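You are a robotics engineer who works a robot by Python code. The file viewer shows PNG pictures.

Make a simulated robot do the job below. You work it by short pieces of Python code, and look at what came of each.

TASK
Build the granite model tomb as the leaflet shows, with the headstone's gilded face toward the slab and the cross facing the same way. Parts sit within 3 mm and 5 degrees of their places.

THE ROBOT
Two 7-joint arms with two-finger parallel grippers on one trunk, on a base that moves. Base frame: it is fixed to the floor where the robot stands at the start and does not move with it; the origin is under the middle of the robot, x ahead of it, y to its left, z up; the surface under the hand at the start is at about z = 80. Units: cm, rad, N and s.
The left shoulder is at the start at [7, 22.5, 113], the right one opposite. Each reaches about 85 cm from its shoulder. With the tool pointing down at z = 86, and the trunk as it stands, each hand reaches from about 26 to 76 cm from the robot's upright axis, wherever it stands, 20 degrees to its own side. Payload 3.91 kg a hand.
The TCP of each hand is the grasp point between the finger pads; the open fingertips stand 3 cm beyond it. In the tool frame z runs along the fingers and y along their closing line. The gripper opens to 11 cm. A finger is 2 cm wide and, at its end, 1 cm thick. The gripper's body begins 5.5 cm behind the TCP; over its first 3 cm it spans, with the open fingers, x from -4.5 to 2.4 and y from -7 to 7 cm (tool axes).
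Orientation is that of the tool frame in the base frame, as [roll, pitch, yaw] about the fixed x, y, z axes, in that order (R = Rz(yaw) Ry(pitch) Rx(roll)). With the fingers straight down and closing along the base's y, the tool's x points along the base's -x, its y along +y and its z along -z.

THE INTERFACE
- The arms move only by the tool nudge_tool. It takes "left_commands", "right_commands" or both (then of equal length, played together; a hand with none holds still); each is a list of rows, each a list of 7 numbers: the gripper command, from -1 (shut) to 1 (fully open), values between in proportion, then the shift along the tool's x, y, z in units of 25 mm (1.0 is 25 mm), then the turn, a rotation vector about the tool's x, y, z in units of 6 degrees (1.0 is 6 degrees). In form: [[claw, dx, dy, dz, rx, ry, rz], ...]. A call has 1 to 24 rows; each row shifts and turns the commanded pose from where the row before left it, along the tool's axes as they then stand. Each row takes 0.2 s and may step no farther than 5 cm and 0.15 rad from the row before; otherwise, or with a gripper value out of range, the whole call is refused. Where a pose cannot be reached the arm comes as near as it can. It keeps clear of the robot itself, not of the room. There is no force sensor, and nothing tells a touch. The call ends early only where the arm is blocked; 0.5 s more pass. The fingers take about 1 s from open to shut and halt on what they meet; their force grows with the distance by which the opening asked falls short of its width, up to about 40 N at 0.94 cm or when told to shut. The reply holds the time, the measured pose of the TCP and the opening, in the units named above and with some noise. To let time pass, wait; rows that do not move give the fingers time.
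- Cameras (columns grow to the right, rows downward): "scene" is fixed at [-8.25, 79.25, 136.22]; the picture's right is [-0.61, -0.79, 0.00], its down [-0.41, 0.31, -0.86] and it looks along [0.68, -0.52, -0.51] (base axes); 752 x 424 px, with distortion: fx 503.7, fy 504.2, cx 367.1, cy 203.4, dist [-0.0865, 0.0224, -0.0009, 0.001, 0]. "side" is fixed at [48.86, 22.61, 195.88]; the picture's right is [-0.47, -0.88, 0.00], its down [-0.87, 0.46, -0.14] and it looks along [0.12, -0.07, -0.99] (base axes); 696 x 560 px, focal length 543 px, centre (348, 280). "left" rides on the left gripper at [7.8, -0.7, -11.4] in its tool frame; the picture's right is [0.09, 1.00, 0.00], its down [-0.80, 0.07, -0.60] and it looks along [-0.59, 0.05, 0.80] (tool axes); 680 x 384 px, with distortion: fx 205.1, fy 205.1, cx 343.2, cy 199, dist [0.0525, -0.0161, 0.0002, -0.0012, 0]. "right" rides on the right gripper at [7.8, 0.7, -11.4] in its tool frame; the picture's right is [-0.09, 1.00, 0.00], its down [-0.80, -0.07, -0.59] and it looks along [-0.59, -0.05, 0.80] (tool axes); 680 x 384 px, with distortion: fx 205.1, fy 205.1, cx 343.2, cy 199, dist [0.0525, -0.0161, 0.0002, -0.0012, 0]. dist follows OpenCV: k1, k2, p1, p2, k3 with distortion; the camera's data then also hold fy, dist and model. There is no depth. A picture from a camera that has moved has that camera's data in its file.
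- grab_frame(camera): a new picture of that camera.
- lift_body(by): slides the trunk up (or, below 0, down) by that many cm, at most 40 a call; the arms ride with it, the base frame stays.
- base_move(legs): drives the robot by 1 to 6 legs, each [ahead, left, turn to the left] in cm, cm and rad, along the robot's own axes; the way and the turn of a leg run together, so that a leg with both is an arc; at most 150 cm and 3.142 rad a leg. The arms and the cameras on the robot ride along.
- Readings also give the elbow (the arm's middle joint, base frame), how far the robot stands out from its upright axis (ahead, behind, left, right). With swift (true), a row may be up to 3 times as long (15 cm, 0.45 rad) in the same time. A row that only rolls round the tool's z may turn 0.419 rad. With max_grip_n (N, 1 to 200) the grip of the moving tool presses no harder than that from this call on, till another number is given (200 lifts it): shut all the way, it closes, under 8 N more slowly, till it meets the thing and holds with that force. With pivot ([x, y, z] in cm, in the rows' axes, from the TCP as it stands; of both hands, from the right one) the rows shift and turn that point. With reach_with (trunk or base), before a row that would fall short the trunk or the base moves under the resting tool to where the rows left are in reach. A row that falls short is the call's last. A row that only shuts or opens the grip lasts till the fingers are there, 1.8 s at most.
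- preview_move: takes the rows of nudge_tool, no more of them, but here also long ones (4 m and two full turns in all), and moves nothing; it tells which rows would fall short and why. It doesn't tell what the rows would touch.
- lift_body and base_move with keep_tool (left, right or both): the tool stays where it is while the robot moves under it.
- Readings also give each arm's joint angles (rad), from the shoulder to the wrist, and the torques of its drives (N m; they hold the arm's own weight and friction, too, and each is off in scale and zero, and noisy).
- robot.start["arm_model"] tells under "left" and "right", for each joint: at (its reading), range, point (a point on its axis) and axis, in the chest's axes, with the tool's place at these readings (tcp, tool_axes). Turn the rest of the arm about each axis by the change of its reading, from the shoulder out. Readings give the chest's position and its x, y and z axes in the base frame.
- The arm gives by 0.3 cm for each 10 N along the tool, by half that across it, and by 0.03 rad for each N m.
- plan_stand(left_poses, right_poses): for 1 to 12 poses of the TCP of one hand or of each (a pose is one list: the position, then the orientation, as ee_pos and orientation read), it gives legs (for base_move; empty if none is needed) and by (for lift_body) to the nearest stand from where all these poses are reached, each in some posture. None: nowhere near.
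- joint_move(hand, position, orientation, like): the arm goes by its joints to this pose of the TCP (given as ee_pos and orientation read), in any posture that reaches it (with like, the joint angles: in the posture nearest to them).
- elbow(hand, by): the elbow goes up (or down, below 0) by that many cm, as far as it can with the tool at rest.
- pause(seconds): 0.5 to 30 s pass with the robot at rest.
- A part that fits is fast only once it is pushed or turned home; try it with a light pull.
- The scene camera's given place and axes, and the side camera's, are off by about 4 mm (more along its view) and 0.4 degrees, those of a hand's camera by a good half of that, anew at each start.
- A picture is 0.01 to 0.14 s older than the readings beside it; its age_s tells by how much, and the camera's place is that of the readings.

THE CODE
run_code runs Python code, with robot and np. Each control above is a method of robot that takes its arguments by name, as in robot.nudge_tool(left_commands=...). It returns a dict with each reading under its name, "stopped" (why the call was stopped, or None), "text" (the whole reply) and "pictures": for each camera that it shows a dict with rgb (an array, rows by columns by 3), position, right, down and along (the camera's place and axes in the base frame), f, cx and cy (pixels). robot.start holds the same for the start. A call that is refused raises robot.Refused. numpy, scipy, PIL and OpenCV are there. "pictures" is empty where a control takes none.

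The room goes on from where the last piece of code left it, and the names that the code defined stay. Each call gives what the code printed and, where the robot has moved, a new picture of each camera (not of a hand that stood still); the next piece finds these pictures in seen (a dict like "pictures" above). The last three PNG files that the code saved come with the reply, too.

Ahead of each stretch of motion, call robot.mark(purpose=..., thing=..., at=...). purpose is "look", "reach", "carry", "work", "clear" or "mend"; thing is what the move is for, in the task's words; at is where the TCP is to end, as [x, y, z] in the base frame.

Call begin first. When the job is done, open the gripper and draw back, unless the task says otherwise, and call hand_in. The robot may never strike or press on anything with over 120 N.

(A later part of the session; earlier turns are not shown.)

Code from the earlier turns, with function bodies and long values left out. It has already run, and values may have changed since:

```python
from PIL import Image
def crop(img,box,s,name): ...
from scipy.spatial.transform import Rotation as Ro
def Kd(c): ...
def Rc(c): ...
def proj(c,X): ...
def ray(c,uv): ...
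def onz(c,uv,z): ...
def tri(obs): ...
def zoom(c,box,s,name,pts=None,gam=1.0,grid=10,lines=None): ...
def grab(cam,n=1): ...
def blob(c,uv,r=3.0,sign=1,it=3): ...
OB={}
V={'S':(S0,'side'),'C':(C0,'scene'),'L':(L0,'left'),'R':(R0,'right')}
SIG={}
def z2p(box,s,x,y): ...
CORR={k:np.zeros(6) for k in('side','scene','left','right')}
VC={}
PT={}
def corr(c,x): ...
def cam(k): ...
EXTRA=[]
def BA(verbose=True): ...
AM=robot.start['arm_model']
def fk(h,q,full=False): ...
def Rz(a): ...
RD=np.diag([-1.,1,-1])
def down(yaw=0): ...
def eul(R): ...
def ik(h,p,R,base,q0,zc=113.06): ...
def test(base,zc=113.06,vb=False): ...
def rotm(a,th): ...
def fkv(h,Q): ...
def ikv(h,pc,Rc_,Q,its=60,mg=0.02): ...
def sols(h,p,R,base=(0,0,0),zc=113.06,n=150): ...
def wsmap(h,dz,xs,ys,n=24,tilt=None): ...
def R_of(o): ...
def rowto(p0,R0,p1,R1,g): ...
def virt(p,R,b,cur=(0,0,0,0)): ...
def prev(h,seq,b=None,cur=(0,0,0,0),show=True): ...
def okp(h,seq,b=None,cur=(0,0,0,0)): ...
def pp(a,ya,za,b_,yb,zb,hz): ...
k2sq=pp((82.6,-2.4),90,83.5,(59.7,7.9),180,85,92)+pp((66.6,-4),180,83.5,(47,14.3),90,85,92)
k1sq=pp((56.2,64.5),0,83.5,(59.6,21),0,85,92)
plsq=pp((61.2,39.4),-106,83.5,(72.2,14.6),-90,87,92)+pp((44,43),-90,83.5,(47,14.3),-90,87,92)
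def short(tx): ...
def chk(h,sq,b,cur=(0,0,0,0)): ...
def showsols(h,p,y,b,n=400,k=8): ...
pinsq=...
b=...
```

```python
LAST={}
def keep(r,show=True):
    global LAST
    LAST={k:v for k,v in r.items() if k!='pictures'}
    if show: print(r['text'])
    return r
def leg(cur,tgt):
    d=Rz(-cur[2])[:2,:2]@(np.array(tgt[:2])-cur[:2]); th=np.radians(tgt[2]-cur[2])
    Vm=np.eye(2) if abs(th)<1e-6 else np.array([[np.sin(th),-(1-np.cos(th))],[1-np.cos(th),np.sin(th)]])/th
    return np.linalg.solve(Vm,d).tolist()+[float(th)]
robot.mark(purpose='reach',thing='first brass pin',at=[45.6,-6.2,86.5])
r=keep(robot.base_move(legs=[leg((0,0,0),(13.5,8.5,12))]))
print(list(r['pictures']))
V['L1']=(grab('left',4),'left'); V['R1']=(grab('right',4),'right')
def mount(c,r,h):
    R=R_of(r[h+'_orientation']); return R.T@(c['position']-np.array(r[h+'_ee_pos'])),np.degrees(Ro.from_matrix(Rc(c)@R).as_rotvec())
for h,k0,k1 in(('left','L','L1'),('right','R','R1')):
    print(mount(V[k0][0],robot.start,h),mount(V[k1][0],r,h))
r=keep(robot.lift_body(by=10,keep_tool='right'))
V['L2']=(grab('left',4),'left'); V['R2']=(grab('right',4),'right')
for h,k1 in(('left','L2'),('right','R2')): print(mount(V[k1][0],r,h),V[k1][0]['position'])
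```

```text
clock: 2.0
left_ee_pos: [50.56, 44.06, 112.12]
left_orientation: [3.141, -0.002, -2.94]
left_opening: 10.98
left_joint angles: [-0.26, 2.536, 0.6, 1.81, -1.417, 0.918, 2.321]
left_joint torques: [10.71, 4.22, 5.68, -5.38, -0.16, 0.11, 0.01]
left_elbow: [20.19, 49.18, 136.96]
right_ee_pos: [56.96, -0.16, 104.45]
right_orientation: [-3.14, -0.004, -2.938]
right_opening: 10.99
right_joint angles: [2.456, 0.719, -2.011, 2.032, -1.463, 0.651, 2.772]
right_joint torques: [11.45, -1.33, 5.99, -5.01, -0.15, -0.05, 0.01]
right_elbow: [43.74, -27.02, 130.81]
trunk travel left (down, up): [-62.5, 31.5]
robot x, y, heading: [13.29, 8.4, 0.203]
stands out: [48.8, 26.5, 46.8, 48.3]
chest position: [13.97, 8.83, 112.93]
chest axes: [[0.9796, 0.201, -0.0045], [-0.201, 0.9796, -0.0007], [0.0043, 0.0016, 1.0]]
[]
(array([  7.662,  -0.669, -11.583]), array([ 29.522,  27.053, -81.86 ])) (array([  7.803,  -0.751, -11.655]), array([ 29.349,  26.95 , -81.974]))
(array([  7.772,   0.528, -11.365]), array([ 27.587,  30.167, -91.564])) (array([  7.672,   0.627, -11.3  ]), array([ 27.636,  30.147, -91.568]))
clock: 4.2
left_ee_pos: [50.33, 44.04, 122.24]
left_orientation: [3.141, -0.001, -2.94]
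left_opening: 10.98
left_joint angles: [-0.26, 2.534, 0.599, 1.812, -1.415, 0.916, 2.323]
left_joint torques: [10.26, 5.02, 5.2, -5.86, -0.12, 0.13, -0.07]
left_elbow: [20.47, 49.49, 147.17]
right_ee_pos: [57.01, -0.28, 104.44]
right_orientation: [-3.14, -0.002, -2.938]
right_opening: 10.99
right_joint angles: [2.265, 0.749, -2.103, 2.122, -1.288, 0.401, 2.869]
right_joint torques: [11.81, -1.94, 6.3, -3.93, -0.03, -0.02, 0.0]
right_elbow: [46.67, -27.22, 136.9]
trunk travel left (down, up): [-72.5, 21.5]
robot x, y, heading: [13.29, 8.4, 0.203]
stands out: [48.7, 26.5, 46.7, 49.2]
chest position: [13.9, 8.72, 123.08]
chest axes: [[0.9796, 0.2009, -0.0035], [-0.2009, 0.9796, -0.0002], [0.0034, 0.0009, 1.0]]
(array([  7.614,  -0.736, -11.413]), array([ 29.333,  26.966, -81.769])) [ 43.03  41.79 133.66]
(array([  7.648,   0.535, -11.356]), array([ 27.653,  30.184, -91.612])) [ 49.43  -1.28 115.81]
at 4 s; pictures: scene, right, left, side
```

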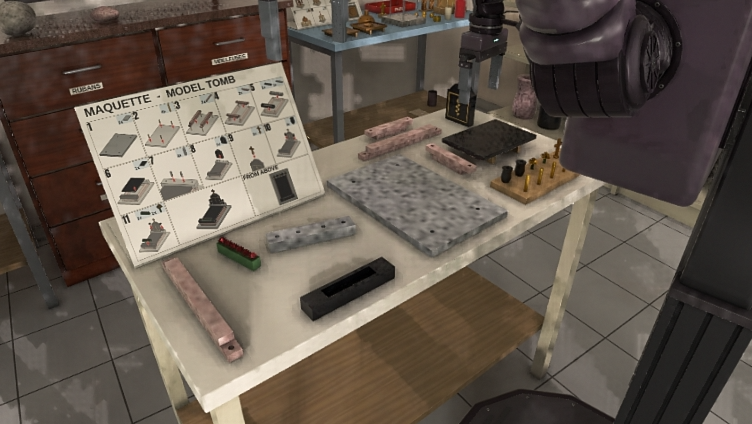

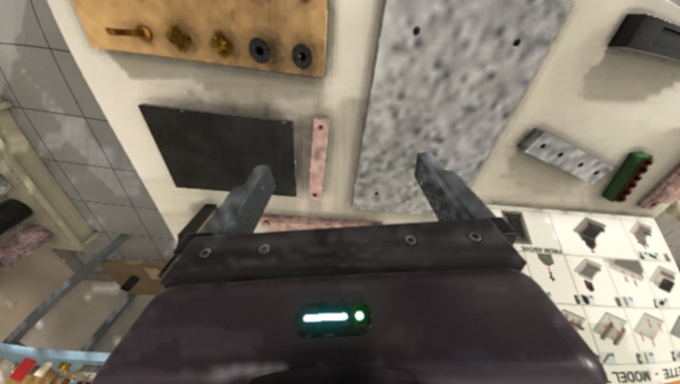

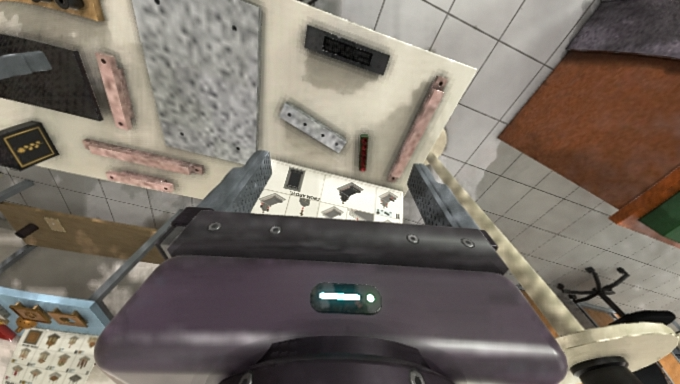

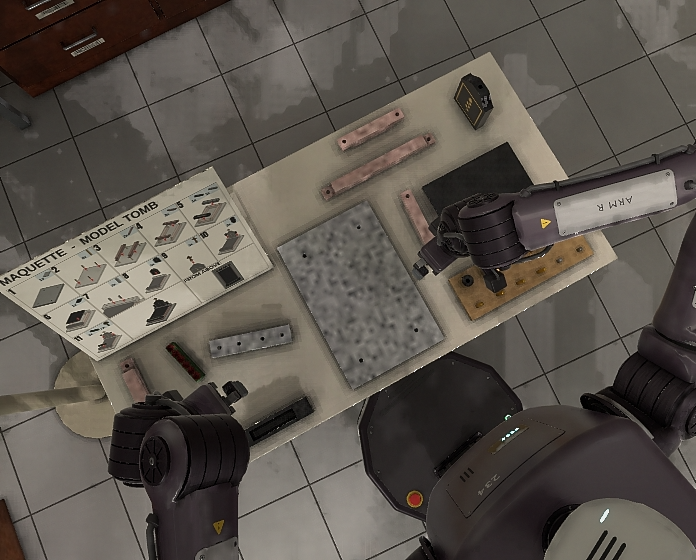

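```python
def addview(k,names,sig=0.2,rad=None,maxd=4,show=None):
    c=cam(k); H,W=c['rgb'].shape[:2]; out={}
    for n in names:
        uv=proj(c,PT[n])[0]; dist=np.linalg.norm(PT[n]-c['position'])
        if not(12<uv[0]<W-12 and 12<uv[1]<H-12): continue
        r=rad or max(2.6,0.45*c['f']/((PT[n]-c['position'])@c['along'])*1.25+1)
        try: b=blob(c,uv,r,it=5)
        except Exception: continue
        out[n]=(b-uv).round(2).tolist()
        if np.linalg.norm(b-uv)<maxd: OB.setdefault(n,{})[k]=b; SIG[(n,k)]=sig
    print(k,out)
for k in('R1','R2','L1','L2'): print(k,V[k][0]['position'],V[k][0]['along'],V[k][0]['right'])
addview('R1',['hNR','hNL','hFR','s1n','s1f','v1','v2','p1','p2','p3','p4'])
addview('R2',['hNR','hNL','hFR','s1n','s1f','v1','v2','p1','p2','p3','p4'])
addview('L2',['hNL','hFR','hFL','s1n','s1f','p1','p2','p3','p4','k1n','k1f','k2l','k2r'])
addview('L1',['hFR','hFL','s1n','s1f','p1','p2','p3','p4','k1n','k1f','k2l'])
def ov(k,box,s,name,gam=0.8,grid=20):
    return zoom(cam(k),box,s,name,pts=[OB[n][k] for n in OB if k in OB[n]],gam=gam,grid=grid)
ov('R2',(60,0,660,230),2,'a.png'); ov('L1',(0,0,520,230),3,'b.png'); ov('L2',(60,0,480,230),3,'c.png')
```

```text
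R1 [ 49.36  -1.07 115.78] [ 0.588  0.067 -0.806] [-0.114  0.993 -0.001]
R2 [ 49.43  -1.28 115.81] [ 0.59   0.067 -0.805] [-0.113  0.994 -0.001]
L1 [ 43.09  41.76 123.79] [ 0.567  0.168 -0.806] [-0.283  0.959  0.001]
L2 [ 43.03  41.79 133.66] [ 0.568  0.169 -0.805] [-0.287  0.958 -0.001]
R1 {'hNR': [0.97, 0.02], 'hNL': [0.83, 0.26], 'hFR': [0.4, 0.0], 's1n': [0.9, 0.08], 's1f': [0.44, -0.11], 'v1': [0.74, -0.05], 'v2': [0.94, 0.2], 'p1': [1.13, 0.13], 'p2': [1.07, -0.2], 'p3': [1.05, -0.18], 'p4': [0.95, -0.14]}
R2 {'hNR': [-0.42, 2.11], 'hNL': [-0.61, 2.04], 'hFR': [-0.48, 0.85], 's1n': [-0.18, 1.19], 's1f': [0.02, 0.96], 'v1': [0.52, 1.88], 'v2': [0.12, 2.07], 'p1': [-0.24, 1.44], 'p2': [-0.31, 1.11], 'p3': [-0.45, 1.1], 'p4': [-0.46, 1.07]}
L2 {'hNL': [-0.57, -0.85], 'hFR': [-0.37, -0.79], 'hFL': [-0.56, -0.72], 's1n': [-0.38, -0.56], 's1f': [-0.26, -0.74], 'p1': [-0.34, -0.69], 'p2': [-0.35, -0.85], 'p3': [-0.48, -0.98], 'p4': [-0.48, -0.91], 'k1n': [-0.59, -1.14], 'k1f': [-0.31, -0.95], 'k2l': [-0.6, -0.92], 'k2r': [-0.87, -0.47]}
L1 {'hFR': [-1.24, -1.26], 'hFL': [-1.24, -1.09], 's1n': [-1.43, -1.72], 's1f': [-1.55, -1.6], 'p1': [-0.67, -0.94], 'p2': [-0.68, -1.04], 'p3': [-0.7, -0.94], 'p4': [-0.73, -0.81], 'k1n': [-0.27, -0.79], 'k1f': [-0.82, -0.59], 'k2l': [-0.95, -1.09]}
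at 4 s; pictures: a.png, b.png, c.png
```

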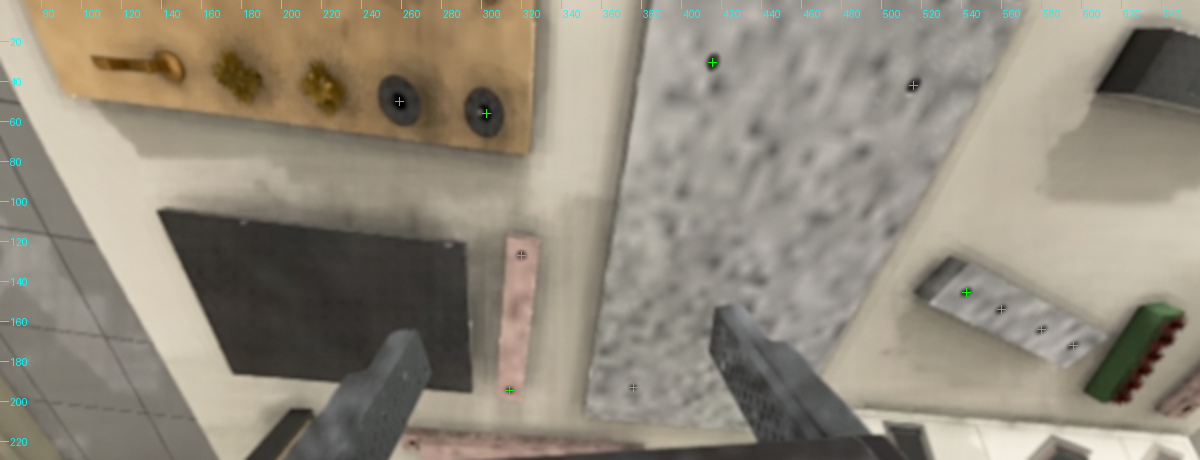

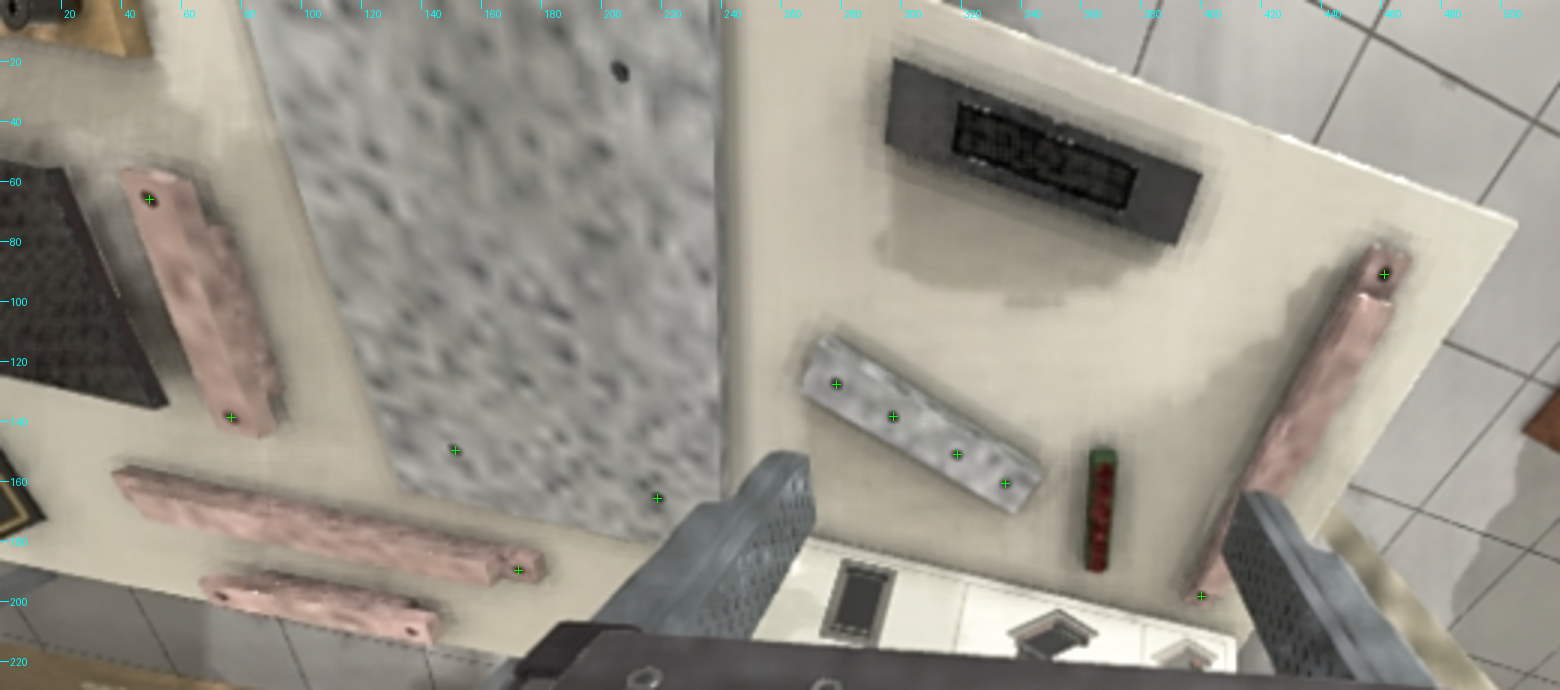

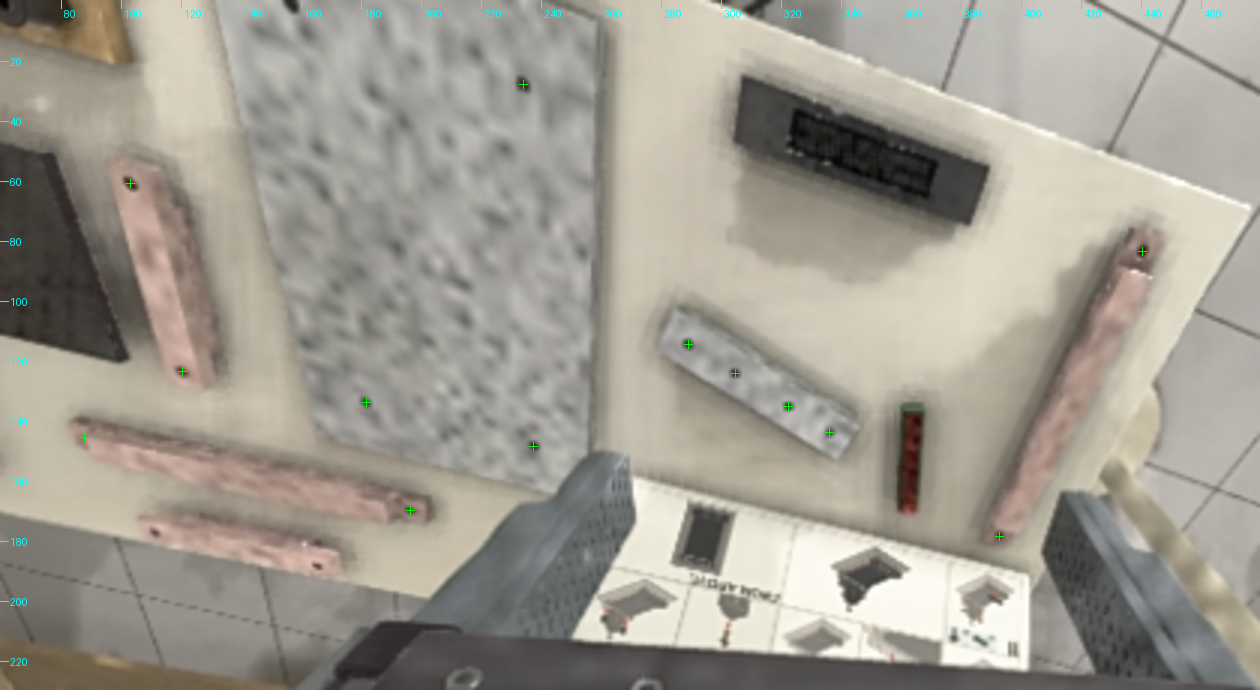

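```python
del OB['k2r']['L2']
VS=[0.0015,0.09]
BA(verbose=['hNR','hNL','hFR','hFL','pin1','pin4','k1n','k1f','s1n','s2l'])
for k in VC: print(k,np.degrees(VC[k][:3]),VC[k][3:])
MN={}
for h,k,sg in(('left','L',-1),('right','R',1)):
    rv=np.mean([mount(V[kk][0],rr,h)[1] for kk,rr in((k,robot.start),(k+'2',LAST))],0)
    MN[h]=dict(V[k][0]); M=Ro.from_rotvec(np.radians(rv)).as_matrix(); MN[h].update(position=np.array([7.8,0.7*sg,-11.4]),right=M[0],down=M[1],along=M[2]); print(M)
def tcam(h,c=None):
    d=corr(MN[h],CORR[h])
    if c is not None: d['avg']=c['avg']; d['rgb']=c['rgb']
    return d
def fing(h,op):
    Ls=[]
    for s in(-1,1):
        y=s*op/2; Ls.append(proj(tcam(h),[(1,y,-2),(1,y,3),(-1,y,3),(-1,y,-2)])); Ls.append(proj(tcam(h),[(1,y,3),(1,y+s,3)]))
    return Ls
a=zoom(tcam('right',V['R2'][0]),(220,140,480,235),6,None,gam=0.7,lines=fing('right',11))
b=zoom(tcam('left',V['L'][0]),(220,140,480,235),6,None,gam=0.7,lines=fing('left',11))
def stack(ims,name,hor=False):
    if hor:
        W=sum(i.width for i in ims); H=max(i.height for i in ims); o=Image.new('RGB',(W,H)); x=0
        for i in ims: o.paste(i,(x,0)); x+=i.width
    else:
        W=max(i.width for i in ims); H=sum(i.height for i in ims); o=Image.new('RGB',(W,H)); y=0
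        for i in ims: o.paste(i,(0,y)); y+=i.height
    o.save(name)
stack([a,b],'a.png')
```

```text
cost 52.29930558426965 378
side [-0.087 -0.044 -0.102] [-0.124  0.071  0.161] sd [0.127 0.123 0.095] [0.233 0.236 0.25 ]
scene [-0.684  0.157  0.218] [ 0.132 -0.277 -0.381] sd [0.058 0.098 0.084] [0.187 0.18  0.251]
left [ 0.004 -0.06  -0.133] [-0.036  0.041 -0.008] sd [0.094 0.085 0.091] [0.12  0.123 0.178]
right [-0.083 -0.136  0.013] [ 0.036 -0.064  0.195] sd [0.114 0.096 0.09 ] [0.139 0.13  0.191]
hNR [47.093  7.722 81.453] [0.16 0.13 0.22] {'S': (-0.1, -0.0), 'C': (0.0, -0.1), 'L': (0.1, -0.1), 'R': (-0.0, 0.1), 'R1': (-0.1, 0.0), 'R2': (0.1, -0.1)}
hNL [46.907 20.897 81.456] [0.15 0.12 0.22] {'S': (-0.1, 0.2), 'C': (-0.0, 0.0), 'L': (-0.0, 0.2), 'R': (-0.0, 0.0), 'R1': (0.1, -0.2), 'R2': (-0.1, 0.0), 'L2': (-0.0, 0.0)}
hFR [72.229  8.01  81.453] [0.2  0.14 0.22] {'S': (-0.1, -0.2), 'C': (0.1, 0.0), 'L': (-0.1, -0.1), 'R1': (0.0, -0.0), 'R2': (0.2, 0.0), 'L2': (-0.0, 0.1), 'L1': (-0.0, -0.0)}
hFL [72.12  21.128 81.463] [0.2  0.14 0.22] {'S': (0.1, -0.2), 'C': (-0.0, -0.0), 'L': (-0.1, -0.2), 'L2': (0.1, -0.0), 'L1': (0.2, 0.0)}
k1n [43.527 64.219 81.232] [0.16 0.18 0.22] {'S': (0.1, 0.2), 'C': (-0.1, -0.0), 'L': (-0.1, 0.0), 'L2': (0.1, 0.1), 'L1': (-0.1, -0.0)}
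k1f [68.69  64.506 81.23 ] [0.2  0.2  0.22] {'S': (0.1, -0.1), 'L': (0.1, -0.1), 'L2': (-0.1, 0.1), 'L1': (0.2, 0.0)}
s1n [59.981 -3.731 82.593] [0.18 0.15 0.22] {'S': (-0.1, -0.1), 'C': (0.1, 0.0), 'L': (0.1, -0.0), 'R': (0.0, 0.0), 'R1': (-0.2, -0.0), 'R2': (0.2, 0.1), 'L2': (-0.0, -0.1), 'L1': (-0.0, -0.0)}
s2l [90.414  1.961 82.591] [0.25 0.17 0.22] {'S': (-0.1, 0.0), 'C': (0.1, -0.1)}
pin1 [45.632 -6.185 85.157] [0.17 0.16 0.22] {'S': (-0.4, 0.2), 'C': (-0.2, 0.0), 'L': (-0.2, 0.1), 'R': (-0.2, -0.1)}
pin4 [ 45.818 -21.226  85.156] [0.18 0.19 0.22] {'S': (-0.2, -0.1), 'C': (0.2, -0.1), 'L': (-0.1, 0.1), 'R': (0.1, -0.1)}
L [ 0.056 -0.031 -0.007] [-0.053 -0.049  0.001]
R [-0.053 -0.019  0.025] [0.048 0.042 0.034]
L1 [-0.03   0.042 -0.096] [0.019 0.007 0.042]
R1 [-0.018 -0.033 -0.002] [-0.068  0.032  0.024]
L2 [-0.023 -0.028  0.057] [ 0.021  0.056 -0.044]
R2 [ 0.046  0.015 -0.019] [ 0.028 -0.105 -0.038]
[[ 0.088  0.996  0.001]
 [-0.801  0.071 -0.595]
 [-0.592  0.052  0.804]]
[[-0.09   0.996 -0.   ]
 [-0.801 -0.072 -0.595]
 [-0.592 -0.053  0.804]]
at 4 s; pictures: a.png
```

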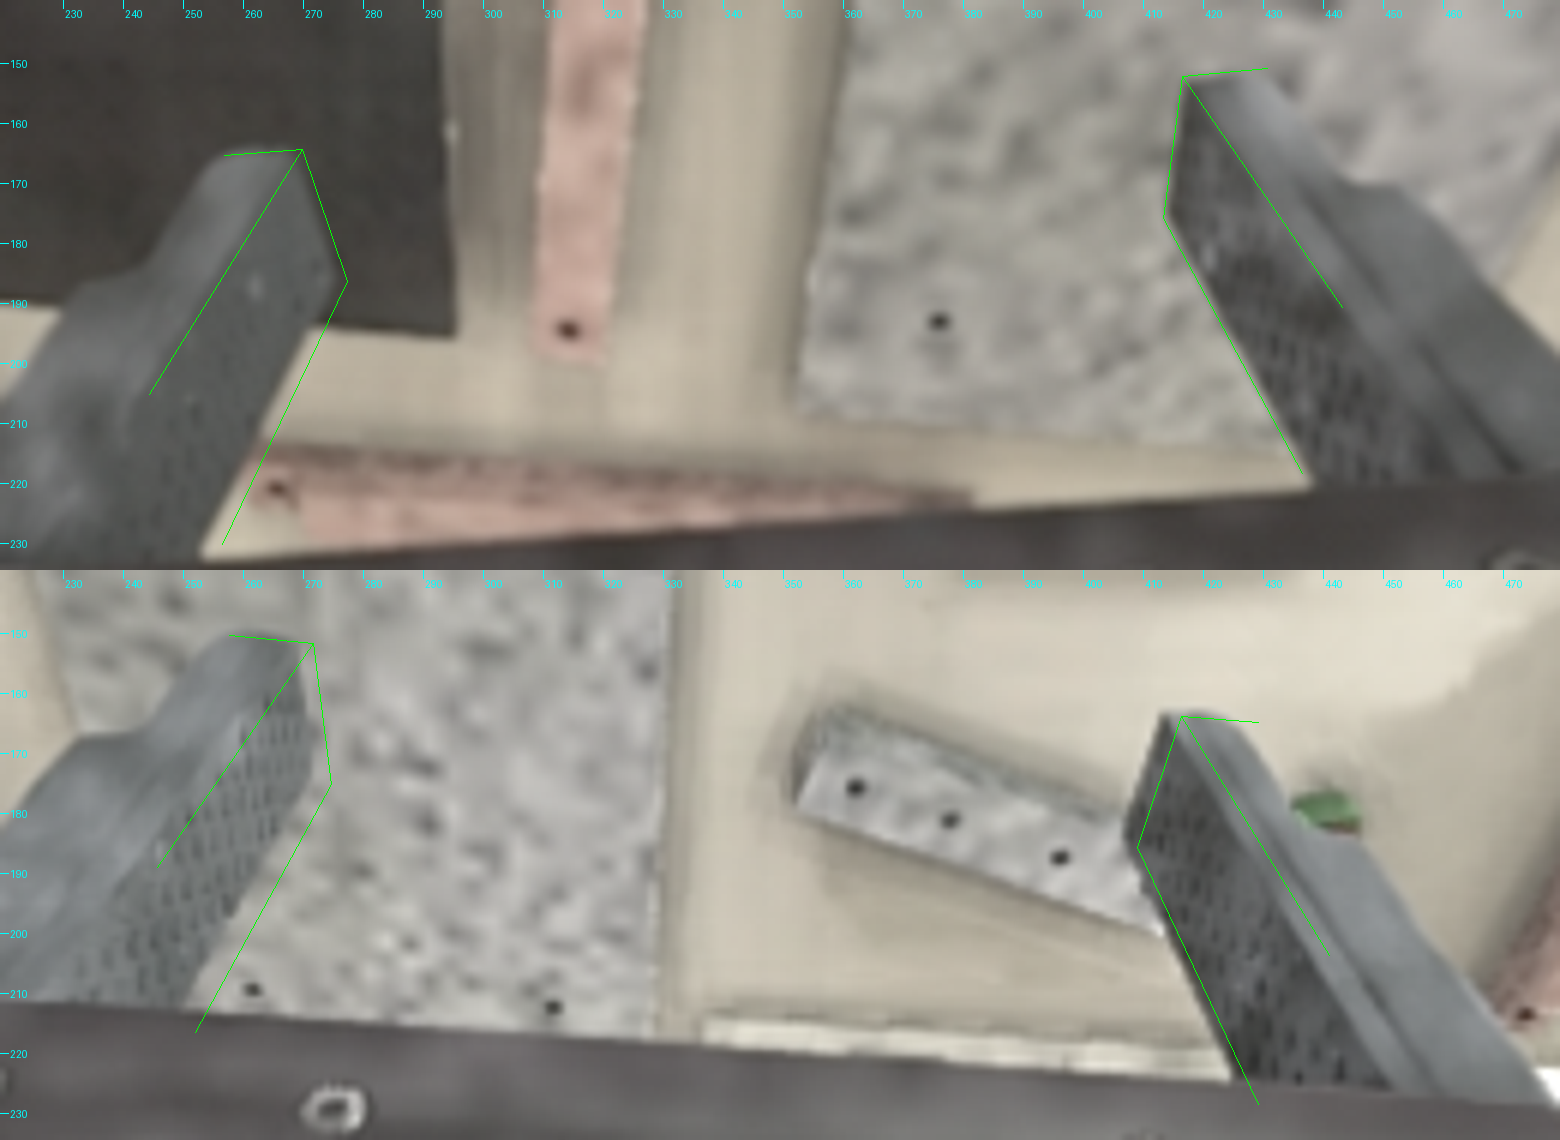

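```python
from scipy.ndimage import map_coordinates, gaussian_filter1d
def edgepts(c,A,B,n=8,w=3.5,t0=0.15,t1=0.85,pol=0,minG=2.0,chan=None):
    img=c['avg']; A=np.array(A,float); B=np.array(B,float); out=[]
    for t in np.linspace(t0,t1,n):
        X=A+(B-A)*t; u=proj(c,X)[0]; d=proj(c,X+(B-A)*0.01)[0]-u; d/=np.linalg.norm(d); nn=np.array([-d[1],d[0]])
        s=np.arange(-w-1,w+1.01,0.1); prof=0
        for o in(-0.7,0,0.7):
            q=u+o*d+s[:,None]*nn
            prof=prof+np.stack([map_coordinates(img[...,ch],[q[:,1],q[:,0]],order=1,mode='nearest') for ch in range(3)],1)/3
        if chan is not None: prof=(prof@np.array(chan))[:,None]
        gr=gaussian_filter1d(prof,5,axis=0,order=1)*10
        gm=np.linalg.norm(gr,axis=1)/np.sqrt(gr.shape[1]) if pol==0 else pol*gr.mean(1)
        gm=gm*(np.abs(s)<=w); i=np.argmax(gm)
        if gm[i]<minG or abs(s[i])>w-0.15: continue
        j=(np.abs(s-s[i])<=1.5)&(gm>0.5*gm[i]); ww=gm[j]-0.5*gm[i]
        out.append((t,u+nn*(ww*s[j]).sum()/ww.sum()))
    return out
def edgeres(c,A,B,pts):
    if not pts: return np.zeros(0)
    A=np.array(A,float); B=np.array(B,float); t=np.array([p[0] for p in pts]); q=np.array([p[1] for p in pts])
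    X=A+(B-A)*t[:,None]; u=proj(c,X); d=proj(c,X+(B-A)*0.01)-u; d/=np.linalg.norm(d,axis=1,keepdims=True)
    return (q-u)[:,0]*-d[:,1]+(q-u)[:,1]*d[:,0]
FE={}
for h,ks in(('right',['R','R2']),('left',['L','L1'])):
    FE[h]=[]
    for k in ks:
        c=tcam(h,V[k][0])
        for s in(-1,1):
            y=s*5.495
            for A,B in[((1,y,3),(-1,y,3)),((-1,y,3),(-1,y,-1.0)),((1,y+s*0.25,3),(1,y+s*0.6,3))]:
                pts=edgepts(c,A,B,n=6 if abs(A[1]-B[1])<0.01 else 2,w=4.5); e=edgeres(c,A,B,pts); print(h,k,s,e.round(1))
                if len(e): FE[h].append((A,B,[p for p,x in zip(pts,e) if abs(x-np.median(e))<0.8]))
```

```text
right R -1 [2.1 2.1 2.1 2.1 2.1 2. ]
right R -1 [2.6 2.5 2.4 2.5 2.6 2.6]
right R -1 [-0.2  0.1]
right R 1 [-0.5 -0.7  1.5 -0.9]
right R 1 [-0.7 -0.7 -0.8 -0.7 -0.6 -0.8]
right R 1 [0.4 0.2]
right R2 -1 [1.6 1.6 1.5 1.6 1.6 1.6]
right R2 -1 [2.  0.9 2.3 2.4 2.6 2.5]
right R2 -1 [0.4 0.6]
right R2 1 [-0.5 -0.4 -0.5 -0.5 -0.4 -0.2]
right R2 1 [-0.5 -0.5 -0.7 -0.4 -0.6 -0.8]
right R2 1 [0.5 0.2]
left L -1 [2.8 2.7 2.7 0.4 2.1 2.9]
left L -1 [3.5 4.  3.4 3.7 3.9 4. ]
left L -1 [0.5 0.9]
left L 1 [3.2 3.2 3.2 3.2 3.2 3.1]
left L 1 [1.6 1.7 1.4 1.6 1.7 1.7]
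left L 1 [-1.1 -0.4]
left L1 -1 [2.8 3.1 3.  2.7 2.6 2.8]
left L1 -1 [-1.6  3.8  3.8  3.8  3.9  4. ]
left L1 -1 [0.3 0.9]
left L1 1 [3.  3.1 3.1 3.  3.1 3.1]
left L1 1 [1.5 1.5 1.6 1.6 1.7 1.8]
left L1 1 [-1.1 -0.2]
at 4 s; pictures: none, as the robot has not moved
```

```python
def fres(P_,co):
    r=[]
    for h in FE:
        c=corr(MN[h],co[h])
        for A,B,pts in FE[h]:
            if pts: r.append(np.mean(edgeres(c,A,B,pts))/0.5)
    return np.array(r)
EXTRA[:]=[fres]
BA(verbose=['hNR','hNL','hFR','hFL','pin1','pin2','pin3','pin4','k1n','k1f','s1n','s2l','trNL'])
print(fres(None,CORR)*0.5)
# ---- motion helper: state = x,y,z,yaw(deg),tiltx,tilty(deg, base axes),opening(cm)
def RS(s): return Ro.from_rotvec(np.radians([s[4],s[5],0])).as_matrix()@down(s[3])
def toS(p,R,op,yaw0=0):
    z=R[:,2]; ax=np.cross([0,0,-1.],z); n=np.linalg.norm(ax); tv=ax/n*np.arcsin(min(n,1)) if n>1e-9 else np.zeros(3)
    Y=Ro.from_rotvec(-tv).as_matrix()@R@RD.T; yaw=np.degrees(np.arctan2(Y[1,0],Y[0,0])); yaw+=360*round((yaw0-yaw)/360)
    return np.r_[p,yaw,np.degrees(tv[:2]),op]
def reading(h,r=None,yaw0=None):
    r=r or LAST
    return toS(np.array(r[h+'_ee_pos']),R_of(r[h+'_orientation']),r[h+'_opening'],ST[h][3] if yaw0 is None else yaw0)
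def toolfrom(h,c,yaw0=None,corrected=True):
    m=tcam(h) if corrected else MN[h]; R=Rc(c).T@Rc(m); return toS(c['position']-R@m['position'],R,LAST[h+'_opening'],ST[h][3] if yaw0 is None else yaw0)
ST={'left':np.zeros(7),'right':np.zeros(7)}
for h,k in(('left','L2'),('right','R2')):
    print(reading(h),toolfrom(h,V[k][0],corrected=False),toolfrom(h,cam(k)))
    ST[h]=(reading(h)+toolfrom(h,cam(k)))/2; ST[h][6]=11
def W(h,base=None,**k):
    s=(ST[h] if base is None else base).copy()
    for a,v in k.items():
        if a=='xy': s[:2]=v[:2]
        elif a=='p': s[:3]=v
        elif a=='d': s[:3]+=v
        elif a=='tilt': s[4:6]=v
        else: s[{'x':0,'y':1,'z':2,'yaw':3,'op':6}[a]]=v
    return s
def plan(s0,wps,sm=0.4):
    # wps: (state, speed cm/s); states may be stacked for two hands
    T=[0.]; X=[np.array(s0,float)]
    for s,v in wps:
        d=(np.array(s)-X[-1]).reshape(-1,7)
        T.append(T[-1]+max(np.linalg.norm(d[:,:3],axis=1).max()/v,np.linalg.norm(d[:,3:6],axis=1).max()/min(40,v*4),np.abs(d[:,6]).max()/12,1e-3)); X.append(np.array(s,float))
    T=np.array(T); X=np.array(X); n=max(1,int(np.ceil((T[-1]+sm)/0.2-1e-6))); T*=(n*0.2-sm)/T[-1] if n*0.2>sm else 1
    out=[]
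    for i in range(1,n+1):
        tt=i*0.2-np.linspace(0,sm,21); out.append(np.array([np.interp(tt,T,X[:,j]).mean() for j in range(X.shape[1])]))
    out[-1]=X[-1]; return out
def mkrows(s0,seq):
    rows=[]
    for s in seq:
        rows.append(rowto(s0[:3],RS(s0),s[:3],RS(s),np.clip(s[6]/5.5-1,-1,1))); s0=s
    return rows
def go(h,wps,sm=0.4,check=True,show=False,**kw):
    hs=['left','right'] if h=='both' else [h]
    seq=plan(np.concatenate([ST[a] for a in hs]),wps,sm)
    rows={a:mkrows(ST[a],[s[7*i:7*i+7] for s in seq]) for i,a in enumerate(hs)}
    n=len(seq); nch=int(np.ceil(n/24)); ch=int(np.ceil(n/nch))
    for j in range(0,n,ch):
        args={a+'_commands':rows[a][j:j+ch] for a in hs}
        if check:
            tx=robot.preview_move(**args)['text']
            if 'would fall short' in tx: raise RuntimeError(tx)
        r=keep(robot.nudge_tool(**args,**kw),show)
        for i,a in enumerate(hs): ST[a]=seq[min(n,j+ch)-1][7*i:7*i+7].copy()
        if r['stopped']: print(r['text']); raise RuntimeError('stopped: '+str(r['stopped']))
    for a in hs: print(a,'rows',n,'t',r['clock'],'cmd',ST[a].round(2),'read-cmd',(reading(a)-ST[a]).round(2),'q',np.round(r[a+'_joint angles'],2),'chest z',r['chest position'][2])
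    return r
NV=[2]
def look(h,n=4):
    NV[0]+=1; k=h[0].upper()+str(NV[0]); V[k]=(grab(h,n),h); RD_[k]=reading(h); CM_[k]=ST[h].copy(); return k
RD_={}; CM_={}
p=PT['pin1']
robot.mark(purpose='reach',thing='first brass pin',at=[p[0],p[1],86.6])
r=go('right',[(W('right',p=[p[0]+1,p[1]+0.5,93.5],yaw=86,tilt=(0,0),op=3.2),18),(W('right',p=[p[0],p[1],90],yaw=90,tilt=(0,0),op=2.6),10)],show=True)
k=look('right'); print(k,toolfrom('right',V[k][0],corrected=False))
zoom(cam(k),(200,40,500,240),5,'a.png',pts=proj(cam(k),[PT[n] for n in('pin1','pin2','pin3','v1','v2','hNR','hNL','s1n')]),gam=0.8,grid=20)
```

```text
cost 62.53855990568539 402
side [-0.107 -0.151 -0.164] [-0.142  0.011  0.036] sd [0.117 0.115 0.073] [0.228 0.228 0.148]
scene [-0.703  0.087  0.187] [-0.004 -0.071 -0.659] sd [0.056 0.083 0.076] [0.153 0.123 0.173]
left [ 0.006  0.023 -0.152] [0.155 0.106 0.079] sd [0.091 0.075 0.071] [0.027 0.032 0.046]
right [-0.095 -0.047 -0.034] [ 0.073 -0.111  0.482] sd [0.111 0.083 0.071] [0.029 0.036 0.043]
hNR [47.215  7.848 81.162] [0.06 0.05 0.1 ] {'S': (-0.1, -0.1), 'C': (0.0, -0.1), 'L': (0.1, -0.1), 'R': (-0.0, 0.1), 'R1': (-0.1, -0.0), 'R2': (0.1, -0.1)}
hNL [47.008 21.069 81.165] [0.06 0.05 0.1 ] {'S': (-0.1, 0.2), 'C': (-0.0, 0.0), 'L': (-0.1, 0.2), 'R': (-0.0, 0.0), 'R1': (0.1, -0.2), 'R2': (-0.1, 0.0), 'L2': (-0.0, 0.1)}
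hFR [72.434  8.175 81.163] [0.09 0.06 0.1 ] {'S': (-0.1, -0.2), 'C': (0.1, 0.0), 'L': (-0.1, -0.1), 'R1': (0.0, -0.0), 'R2': (0.2, 0.1), 'L2': (-0.0, 0.0), 'L1': (0.0, -0.0)}
hFL [72.315 21.339 81.173] [0.1  0.06 0.1 ] {'S': (0.1, -0.2), 'C': (0.0, -0.0), 'L': (-0.1, -0.2), 'L2': (0.1, -0.0), 'L1': (0.2, 0.0)}
k1n [43.551 64.572 80.966] [0.08 0.11 0.1 ] {'S': (0.1, 0.2), 'C': (-0.1, 0.0), 'L': (-0.1, 0.0), 'L2': (0.0, 0.1), 'L1': (-0.2, -0.0)}
k1f [68.822 64.895 80.961] [0.11 0.12 0.11] {'S': (0.1, -0.1), 'L': (0.1, -0.1), 'L2': (-0.1, 0.1), 'L1': (0.2, -0.0)}
s1n [60.153 -3.62  82.31 ] [0.08 0.06 0.1 ] {'S': (-0.1, -0.1), 'C': (0.1, 0.0), 'L': (0.1, -0.1), 'R': (0.0, 0.1), 'R1': (-0.2, -0.0), 'R2': (0.2, 0.1), 'L2': (-0.0, -0.1), 'L1': (-0.0, -0.0)}
s2l [90.693  2.13  82.308] [0.13 0.09 0.1 ] {'S': (-0.1, 0.0), 'C': (0.1, -0.1)}
pin1 [45.76  -6.105 84.893] [0.08 0.08 0.11] {'S': (-0.3, 0.1), 'C': (-0.2, 0.0), 'L': (-0.2, 0.1), 'R': (-0.2, -0.1)}
pin2 [ 45.834 -11.129  84.893] [0.09 0.09 0.11] {'S': (0.0, -0.3), 'C': (-0.4, -0.1), 'L': (0.1, -0.3), 'R': (-0.1, -0.1)}
pin3 [ 45.856 -16.124  84.891] [0.09 0.1  0.11] {'S': (0.1, -0.1), 'C': (-0.0, -0.2), 'L': (0.0, -0.3), 'R': (0.1, 0.2)}
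pin4 [ 45.962 -21.179  84.892] [0.09 0.11 0.11] {'S': (-0.2, -0.0), 'C': (0.1, -0.1), 'L': (-0.1, 0.1), 'R': (0.0, -0.1)}
trNL [43.472 -3.703 80.974] [0.09 0.08 0.13] {'S': (-0.1, 0.2), 'C': (0.2, -0.1), 'L': (-0.2, 1.0), 'R': (0.1, -0.6)}
[ 0.081  0.753 -0.398 -0.185 -0.37   0.465 -0.421  0.536  0.212  0.101 -0.251  0.487 -0.44   0.222 -0.247  0.643 -0.307  0.    -0.241  0.252 -0.325
  0.53  -0.322  0.122]
[ 50.33   44.04  122.24   11.55    0.022   0.063  10.98 ] [ 50.504  44.035 122.241  11.598  -0.047   0.132  10.98 ] [ 50.538  44.053 122.292  11.544  -0.031   0.106  10.98 ]
[ 57.01   -0.28  104.44   11.665  -0.113   0.094  10.99 ] [ 57.196  -0.408 104.399  11.643  -0.086   0.073  10.99 ] [ 57.083  -0.373 104.421  11.657  -0.074   0.107  10.99 ]
clock: 8.1
left_ee_pos: [50.48, 44.06, 122.33]
left_orientation: [3.141, -0.001, -2.94]
left_opening: 10.98
left_joint angles: [-0.258, 2.538, 0.599, 1.806, -1.419, 0.922, 2.318]
left_joint torques: [9.97, 4.6, 5.31, -5.48, -0.04, 0.06, -0.01]
left_elbow: [20.57, 49.71, 146.6]
right_ee_pos: [45.56, -5.89, 90.39]
right_orientation: [-3.14, -0.005, -1.574]
right_opening: 2.6
right_joint angles: [1.932, 0.984, -2.251, 2.464, -1.183, -0.162, 1.587]
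right_joint torques: [8.94, -1.21, 5.27, 0.08, -0.06, -0.13, 0.04]
right_elbow: [46.42, -32.2, 128.14]
right joints allow a turn about the tool's z of: [1.396, -4.538]
trunk travel left (down, up): [-72.5, 21.5]
robot x, y, heading: [13.29, 8.4, 0.203]
stands out: [48.7, 26.5, 46.6, 54.0]
chest position: [13.88, 8.73, 122.82]
chest axes: [[0.9796, 0.2009, -0.0032], [-0.2009, 0.9796, 0.0001], [0.0031, 0.0006, 1.0]]
right rows 14 t 8.1 cmd [45.76 -6.11 90.   90.    0.    0.    2.6 ] read-cmd [-0.2   0.22  0.39 -0.18 -0.29 -0.09  0.  ] q [ 1.93  0.98 -2.25  2.46 -1.18 -0.16  1.59] chest z 122.82
R3 [45.764 -5.948 90.436 89.849 -0.333 -0.068  2.6  ]
at 8 s; pictures: scene, right, side, a.png
```

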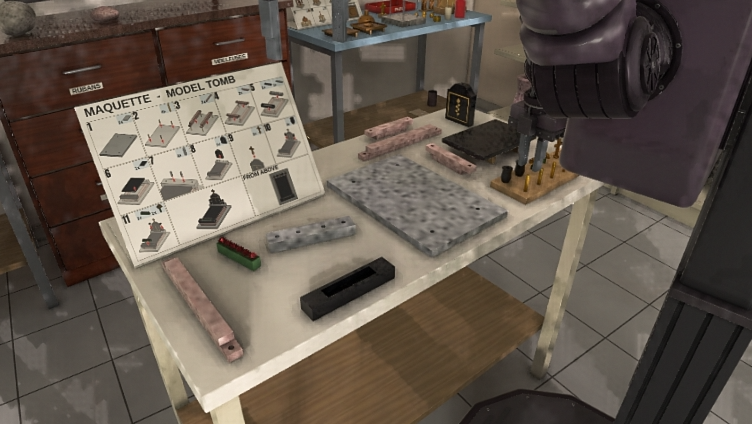

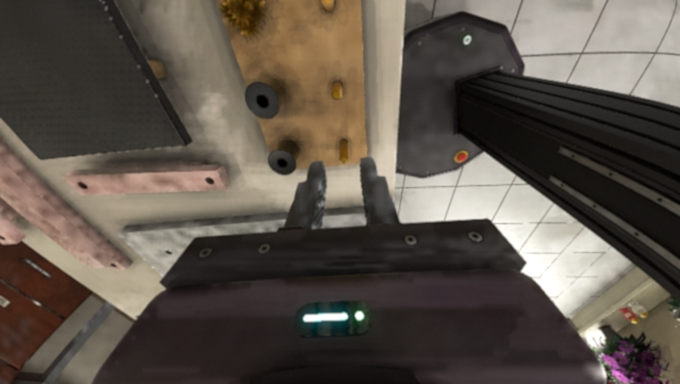

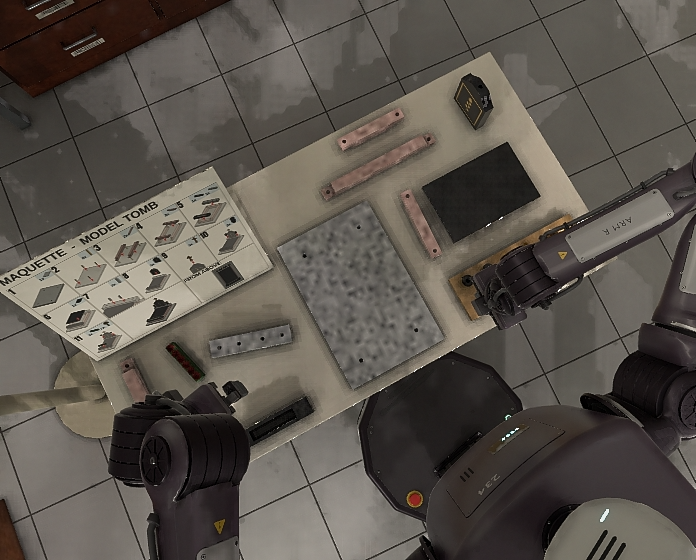

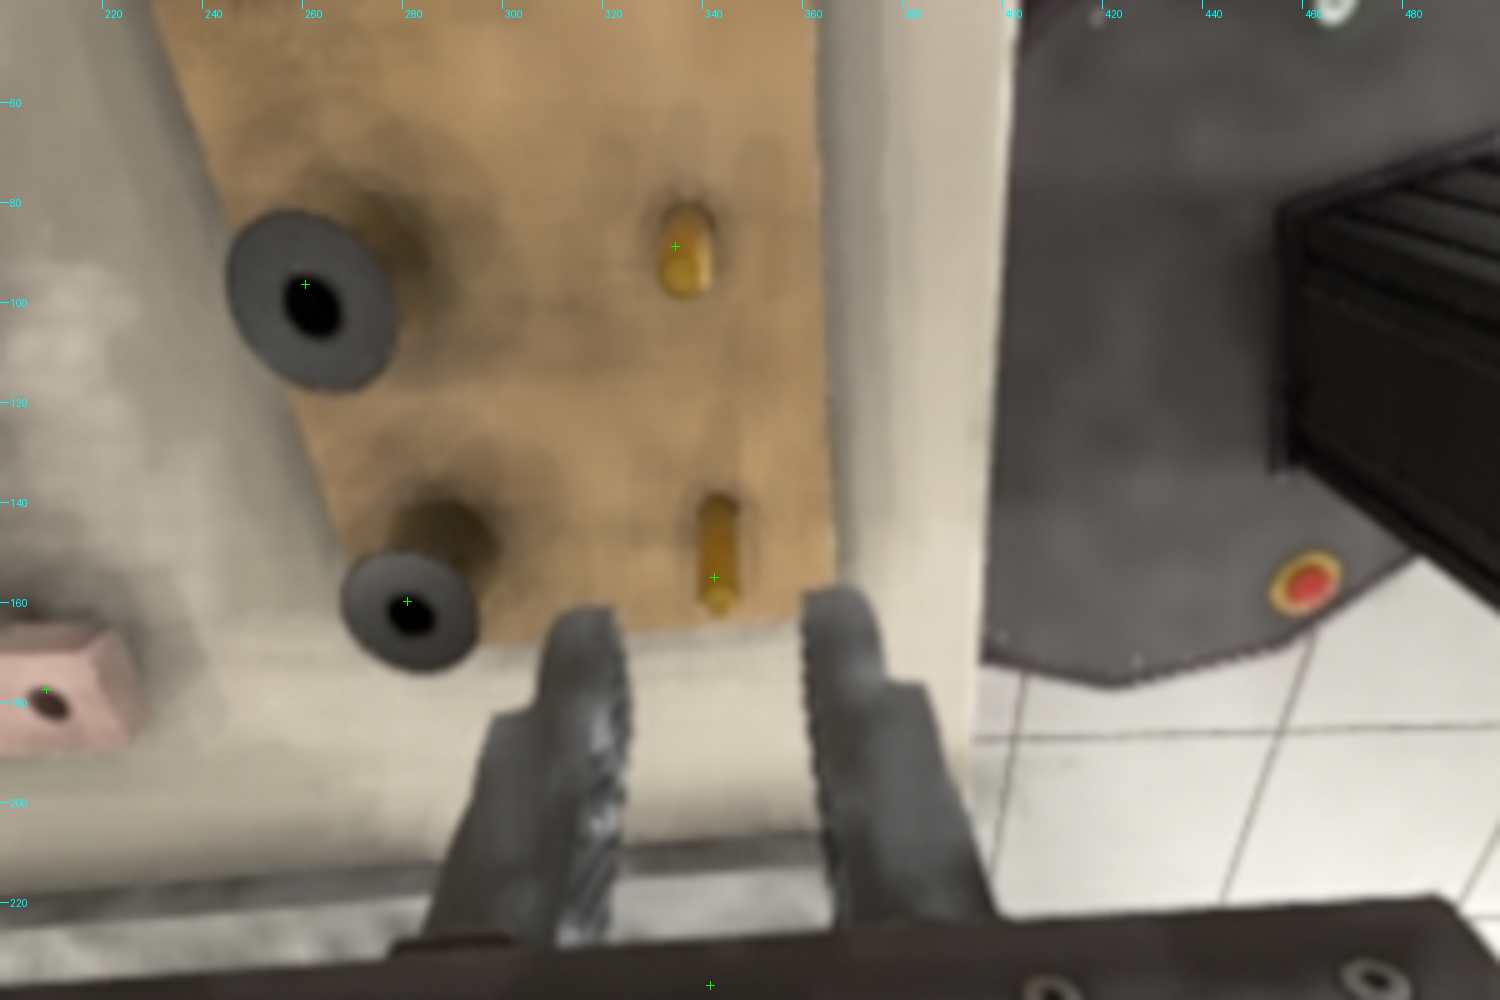

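```python
c=cam('R3'); b3=(200,40)
OB['v1']['R3']=blob(c,(282,162.5),6); OB['v2']['R3']=blob(c,(262,101),8.5); OB['s1n']['R3']=blob(c,(209.5,180.5),5); OB['s1f']['R3']=blob(c,(83.5,185),5.5)
OB['pin1']['R3']=z2p(b3,5,719,599); OB['pin2']['R3']=z2p(b3,5,682,273); SIG[('pin1','R3')]=SIG[('pin2','R3')]=0.4
print(proj(c,[PT['hFR'],PT['k2l'],PT['pin3']]))
BA(verbose=['hNR','hFL','pin1','pin2','v1','v2','s1n','s1f'])
for k in VC: print(k,np.degrees(VC[k][:3]),VC[k][3:])
print(toolfrom('right',cam('R3')),reading('right'))
stack([zoom(c,(320,70,360,170),10,None,gam=0.9),zoom(c,(60,150,240,280),6,None,gam=0.7)],'a.png',True)
zoom(c,(0,0,280,170),5,'b.png',gam=0.55,grid=20)
```

```text
[[168.208 250.213]
 [112.437 263.059]
 [323.5   -13.811]]
cost 67.45777329881908 420
side [-0.124 -0.155 -0.144] [-0.136  0.034  0.158] sd [0.116 0.114 0.071] [0.227 0.227 0.145]
scene [-0.701  0.096  0.212] [ 0.004 -0.137 -0.545] sd [0.056 0.081 0.074] [0.151 0.121 0.169]
left [ 0.011  0.013 -0.136] [0.159 0.11  0.07 ] sd [0.09  0.074 0.069] [0.027 0.032 0.045]
right [-0.082 -0.     0.001] [ 0.061 -0.111  0.473] sd [0.104 0.076 0.068] [0.027 0.035 0.042]
hNR [47.185  7.899 81.272] [0.05 0.05 0.09] {'S': (-0.1, -0.1), 'C': (0.0, -0.2), 'L': (0.0, -0.1), 'R': (-0.0, 0.1), 'R1': (-0.1, 0.0), 'R2': (0.1, -0.1)}
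hFL [72.235 21.358 81.286] [0.09 0.06 0.09] {'S': (0.1, -0.2), 'C': (0.0, 0.0), 'L': (-0.1, -0.2), 'L2': (0.1, -0.0), 'L1': (0.2, 0.0)}
s1n [60.088 -3.546 82.424] [0.07 0.06 0.09] {'S': (-0.0, -0.1), 'C': (0.1, 0.0), 'L': (0.1, -0.1), 'R': (0.1, 0.1), 'R1': (-0.2, -0.0), 'R2': (0.2, 0.1), 'L2': (-0.0, -0.1), 'L1': (-0.0, -0.0), 'R3': (0.0, 0.0)}
s1f [73.26  -4.143 82.43 ] [0.09 0.07 0.09] {'S': (0.0, 0.0), 'C': (0.0, 0.0), 'R1': (0.1, 0.1), 'R2': (-0.1, -0.0), 'L2': (-0.1, -0.0), 'L1': (0.1, 0.1), 'R3': (0.0, -0.0)}
v1 [51.224 -5.935 84.634] [0.06 0.06 0.1 ] {'S': (-0.4, -0.1), 'C': (0.1, 0.6), 'L': (-0.0, -0.0), 'R1': (0.1, 0.1), 'R2': (-0.4, -0.0), 'R3': (0.0, 0.1)}
v2 [ 51.288 -10.967  84.642] [0.06 0.06 0.1 ] {'S': (-0.3, -0.0), 'C': (0.0, 0.2), 'L': (0.1, 0.2), 'R': (-0.0, -0.0), 'R1': (-0.0, -0.0), 'R2': (0.1, -0.1), 'R3': (-0.1, -0.1)}
pin1 [45.726 -5.99  85.013] [0.06 0.07 0.1 ] {'S': (-0.4, 0.2), 'C': (-0.3, -0.0), 'L': (-0.1, 0.1), 'R': (0.1, -0.1), 'R3': (0.0, -0.2)}
pin2 [ 45.791 -11.015  85.012] [0.06 0.07 0.1 ] {'S': (-0.0, -0.2), 'C': (-0.4, -0.1), 'L': (0.1, -0.4), 'R': (0.1, -0.1), 'R3': (-0.0, -0.0)}
L [ 0.076 -0.03  -0.021] [-0.083 -0.097  0.033]
R [-0.063 -0.003  0.026] [0.111 0.047 0.002]
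L1 [-0.031  0.039 -0.104] [ 0.011 -0.009  0.077]
R1 [-0.032 -0.026  0.023] [-0.007  0.068 -0.041]
L2 [-0.026 -0.033  0.05 ] [ 0.006  0.05  -0.021]
R2 [0.031 0.019 0.004] [ 0.092 -0.07  -0.104]
R3 [0.049 0.032 0.009] [-0.044 -0.181 -0.035]
[45.785 -6.127 90.351 89.861 -0.379 -0.033  2.6  ] [45.56  -5.89  90.39  89.817 -0.287 -0.09   2.6  ]
at 8 s; pictures: a.png, b.png
```

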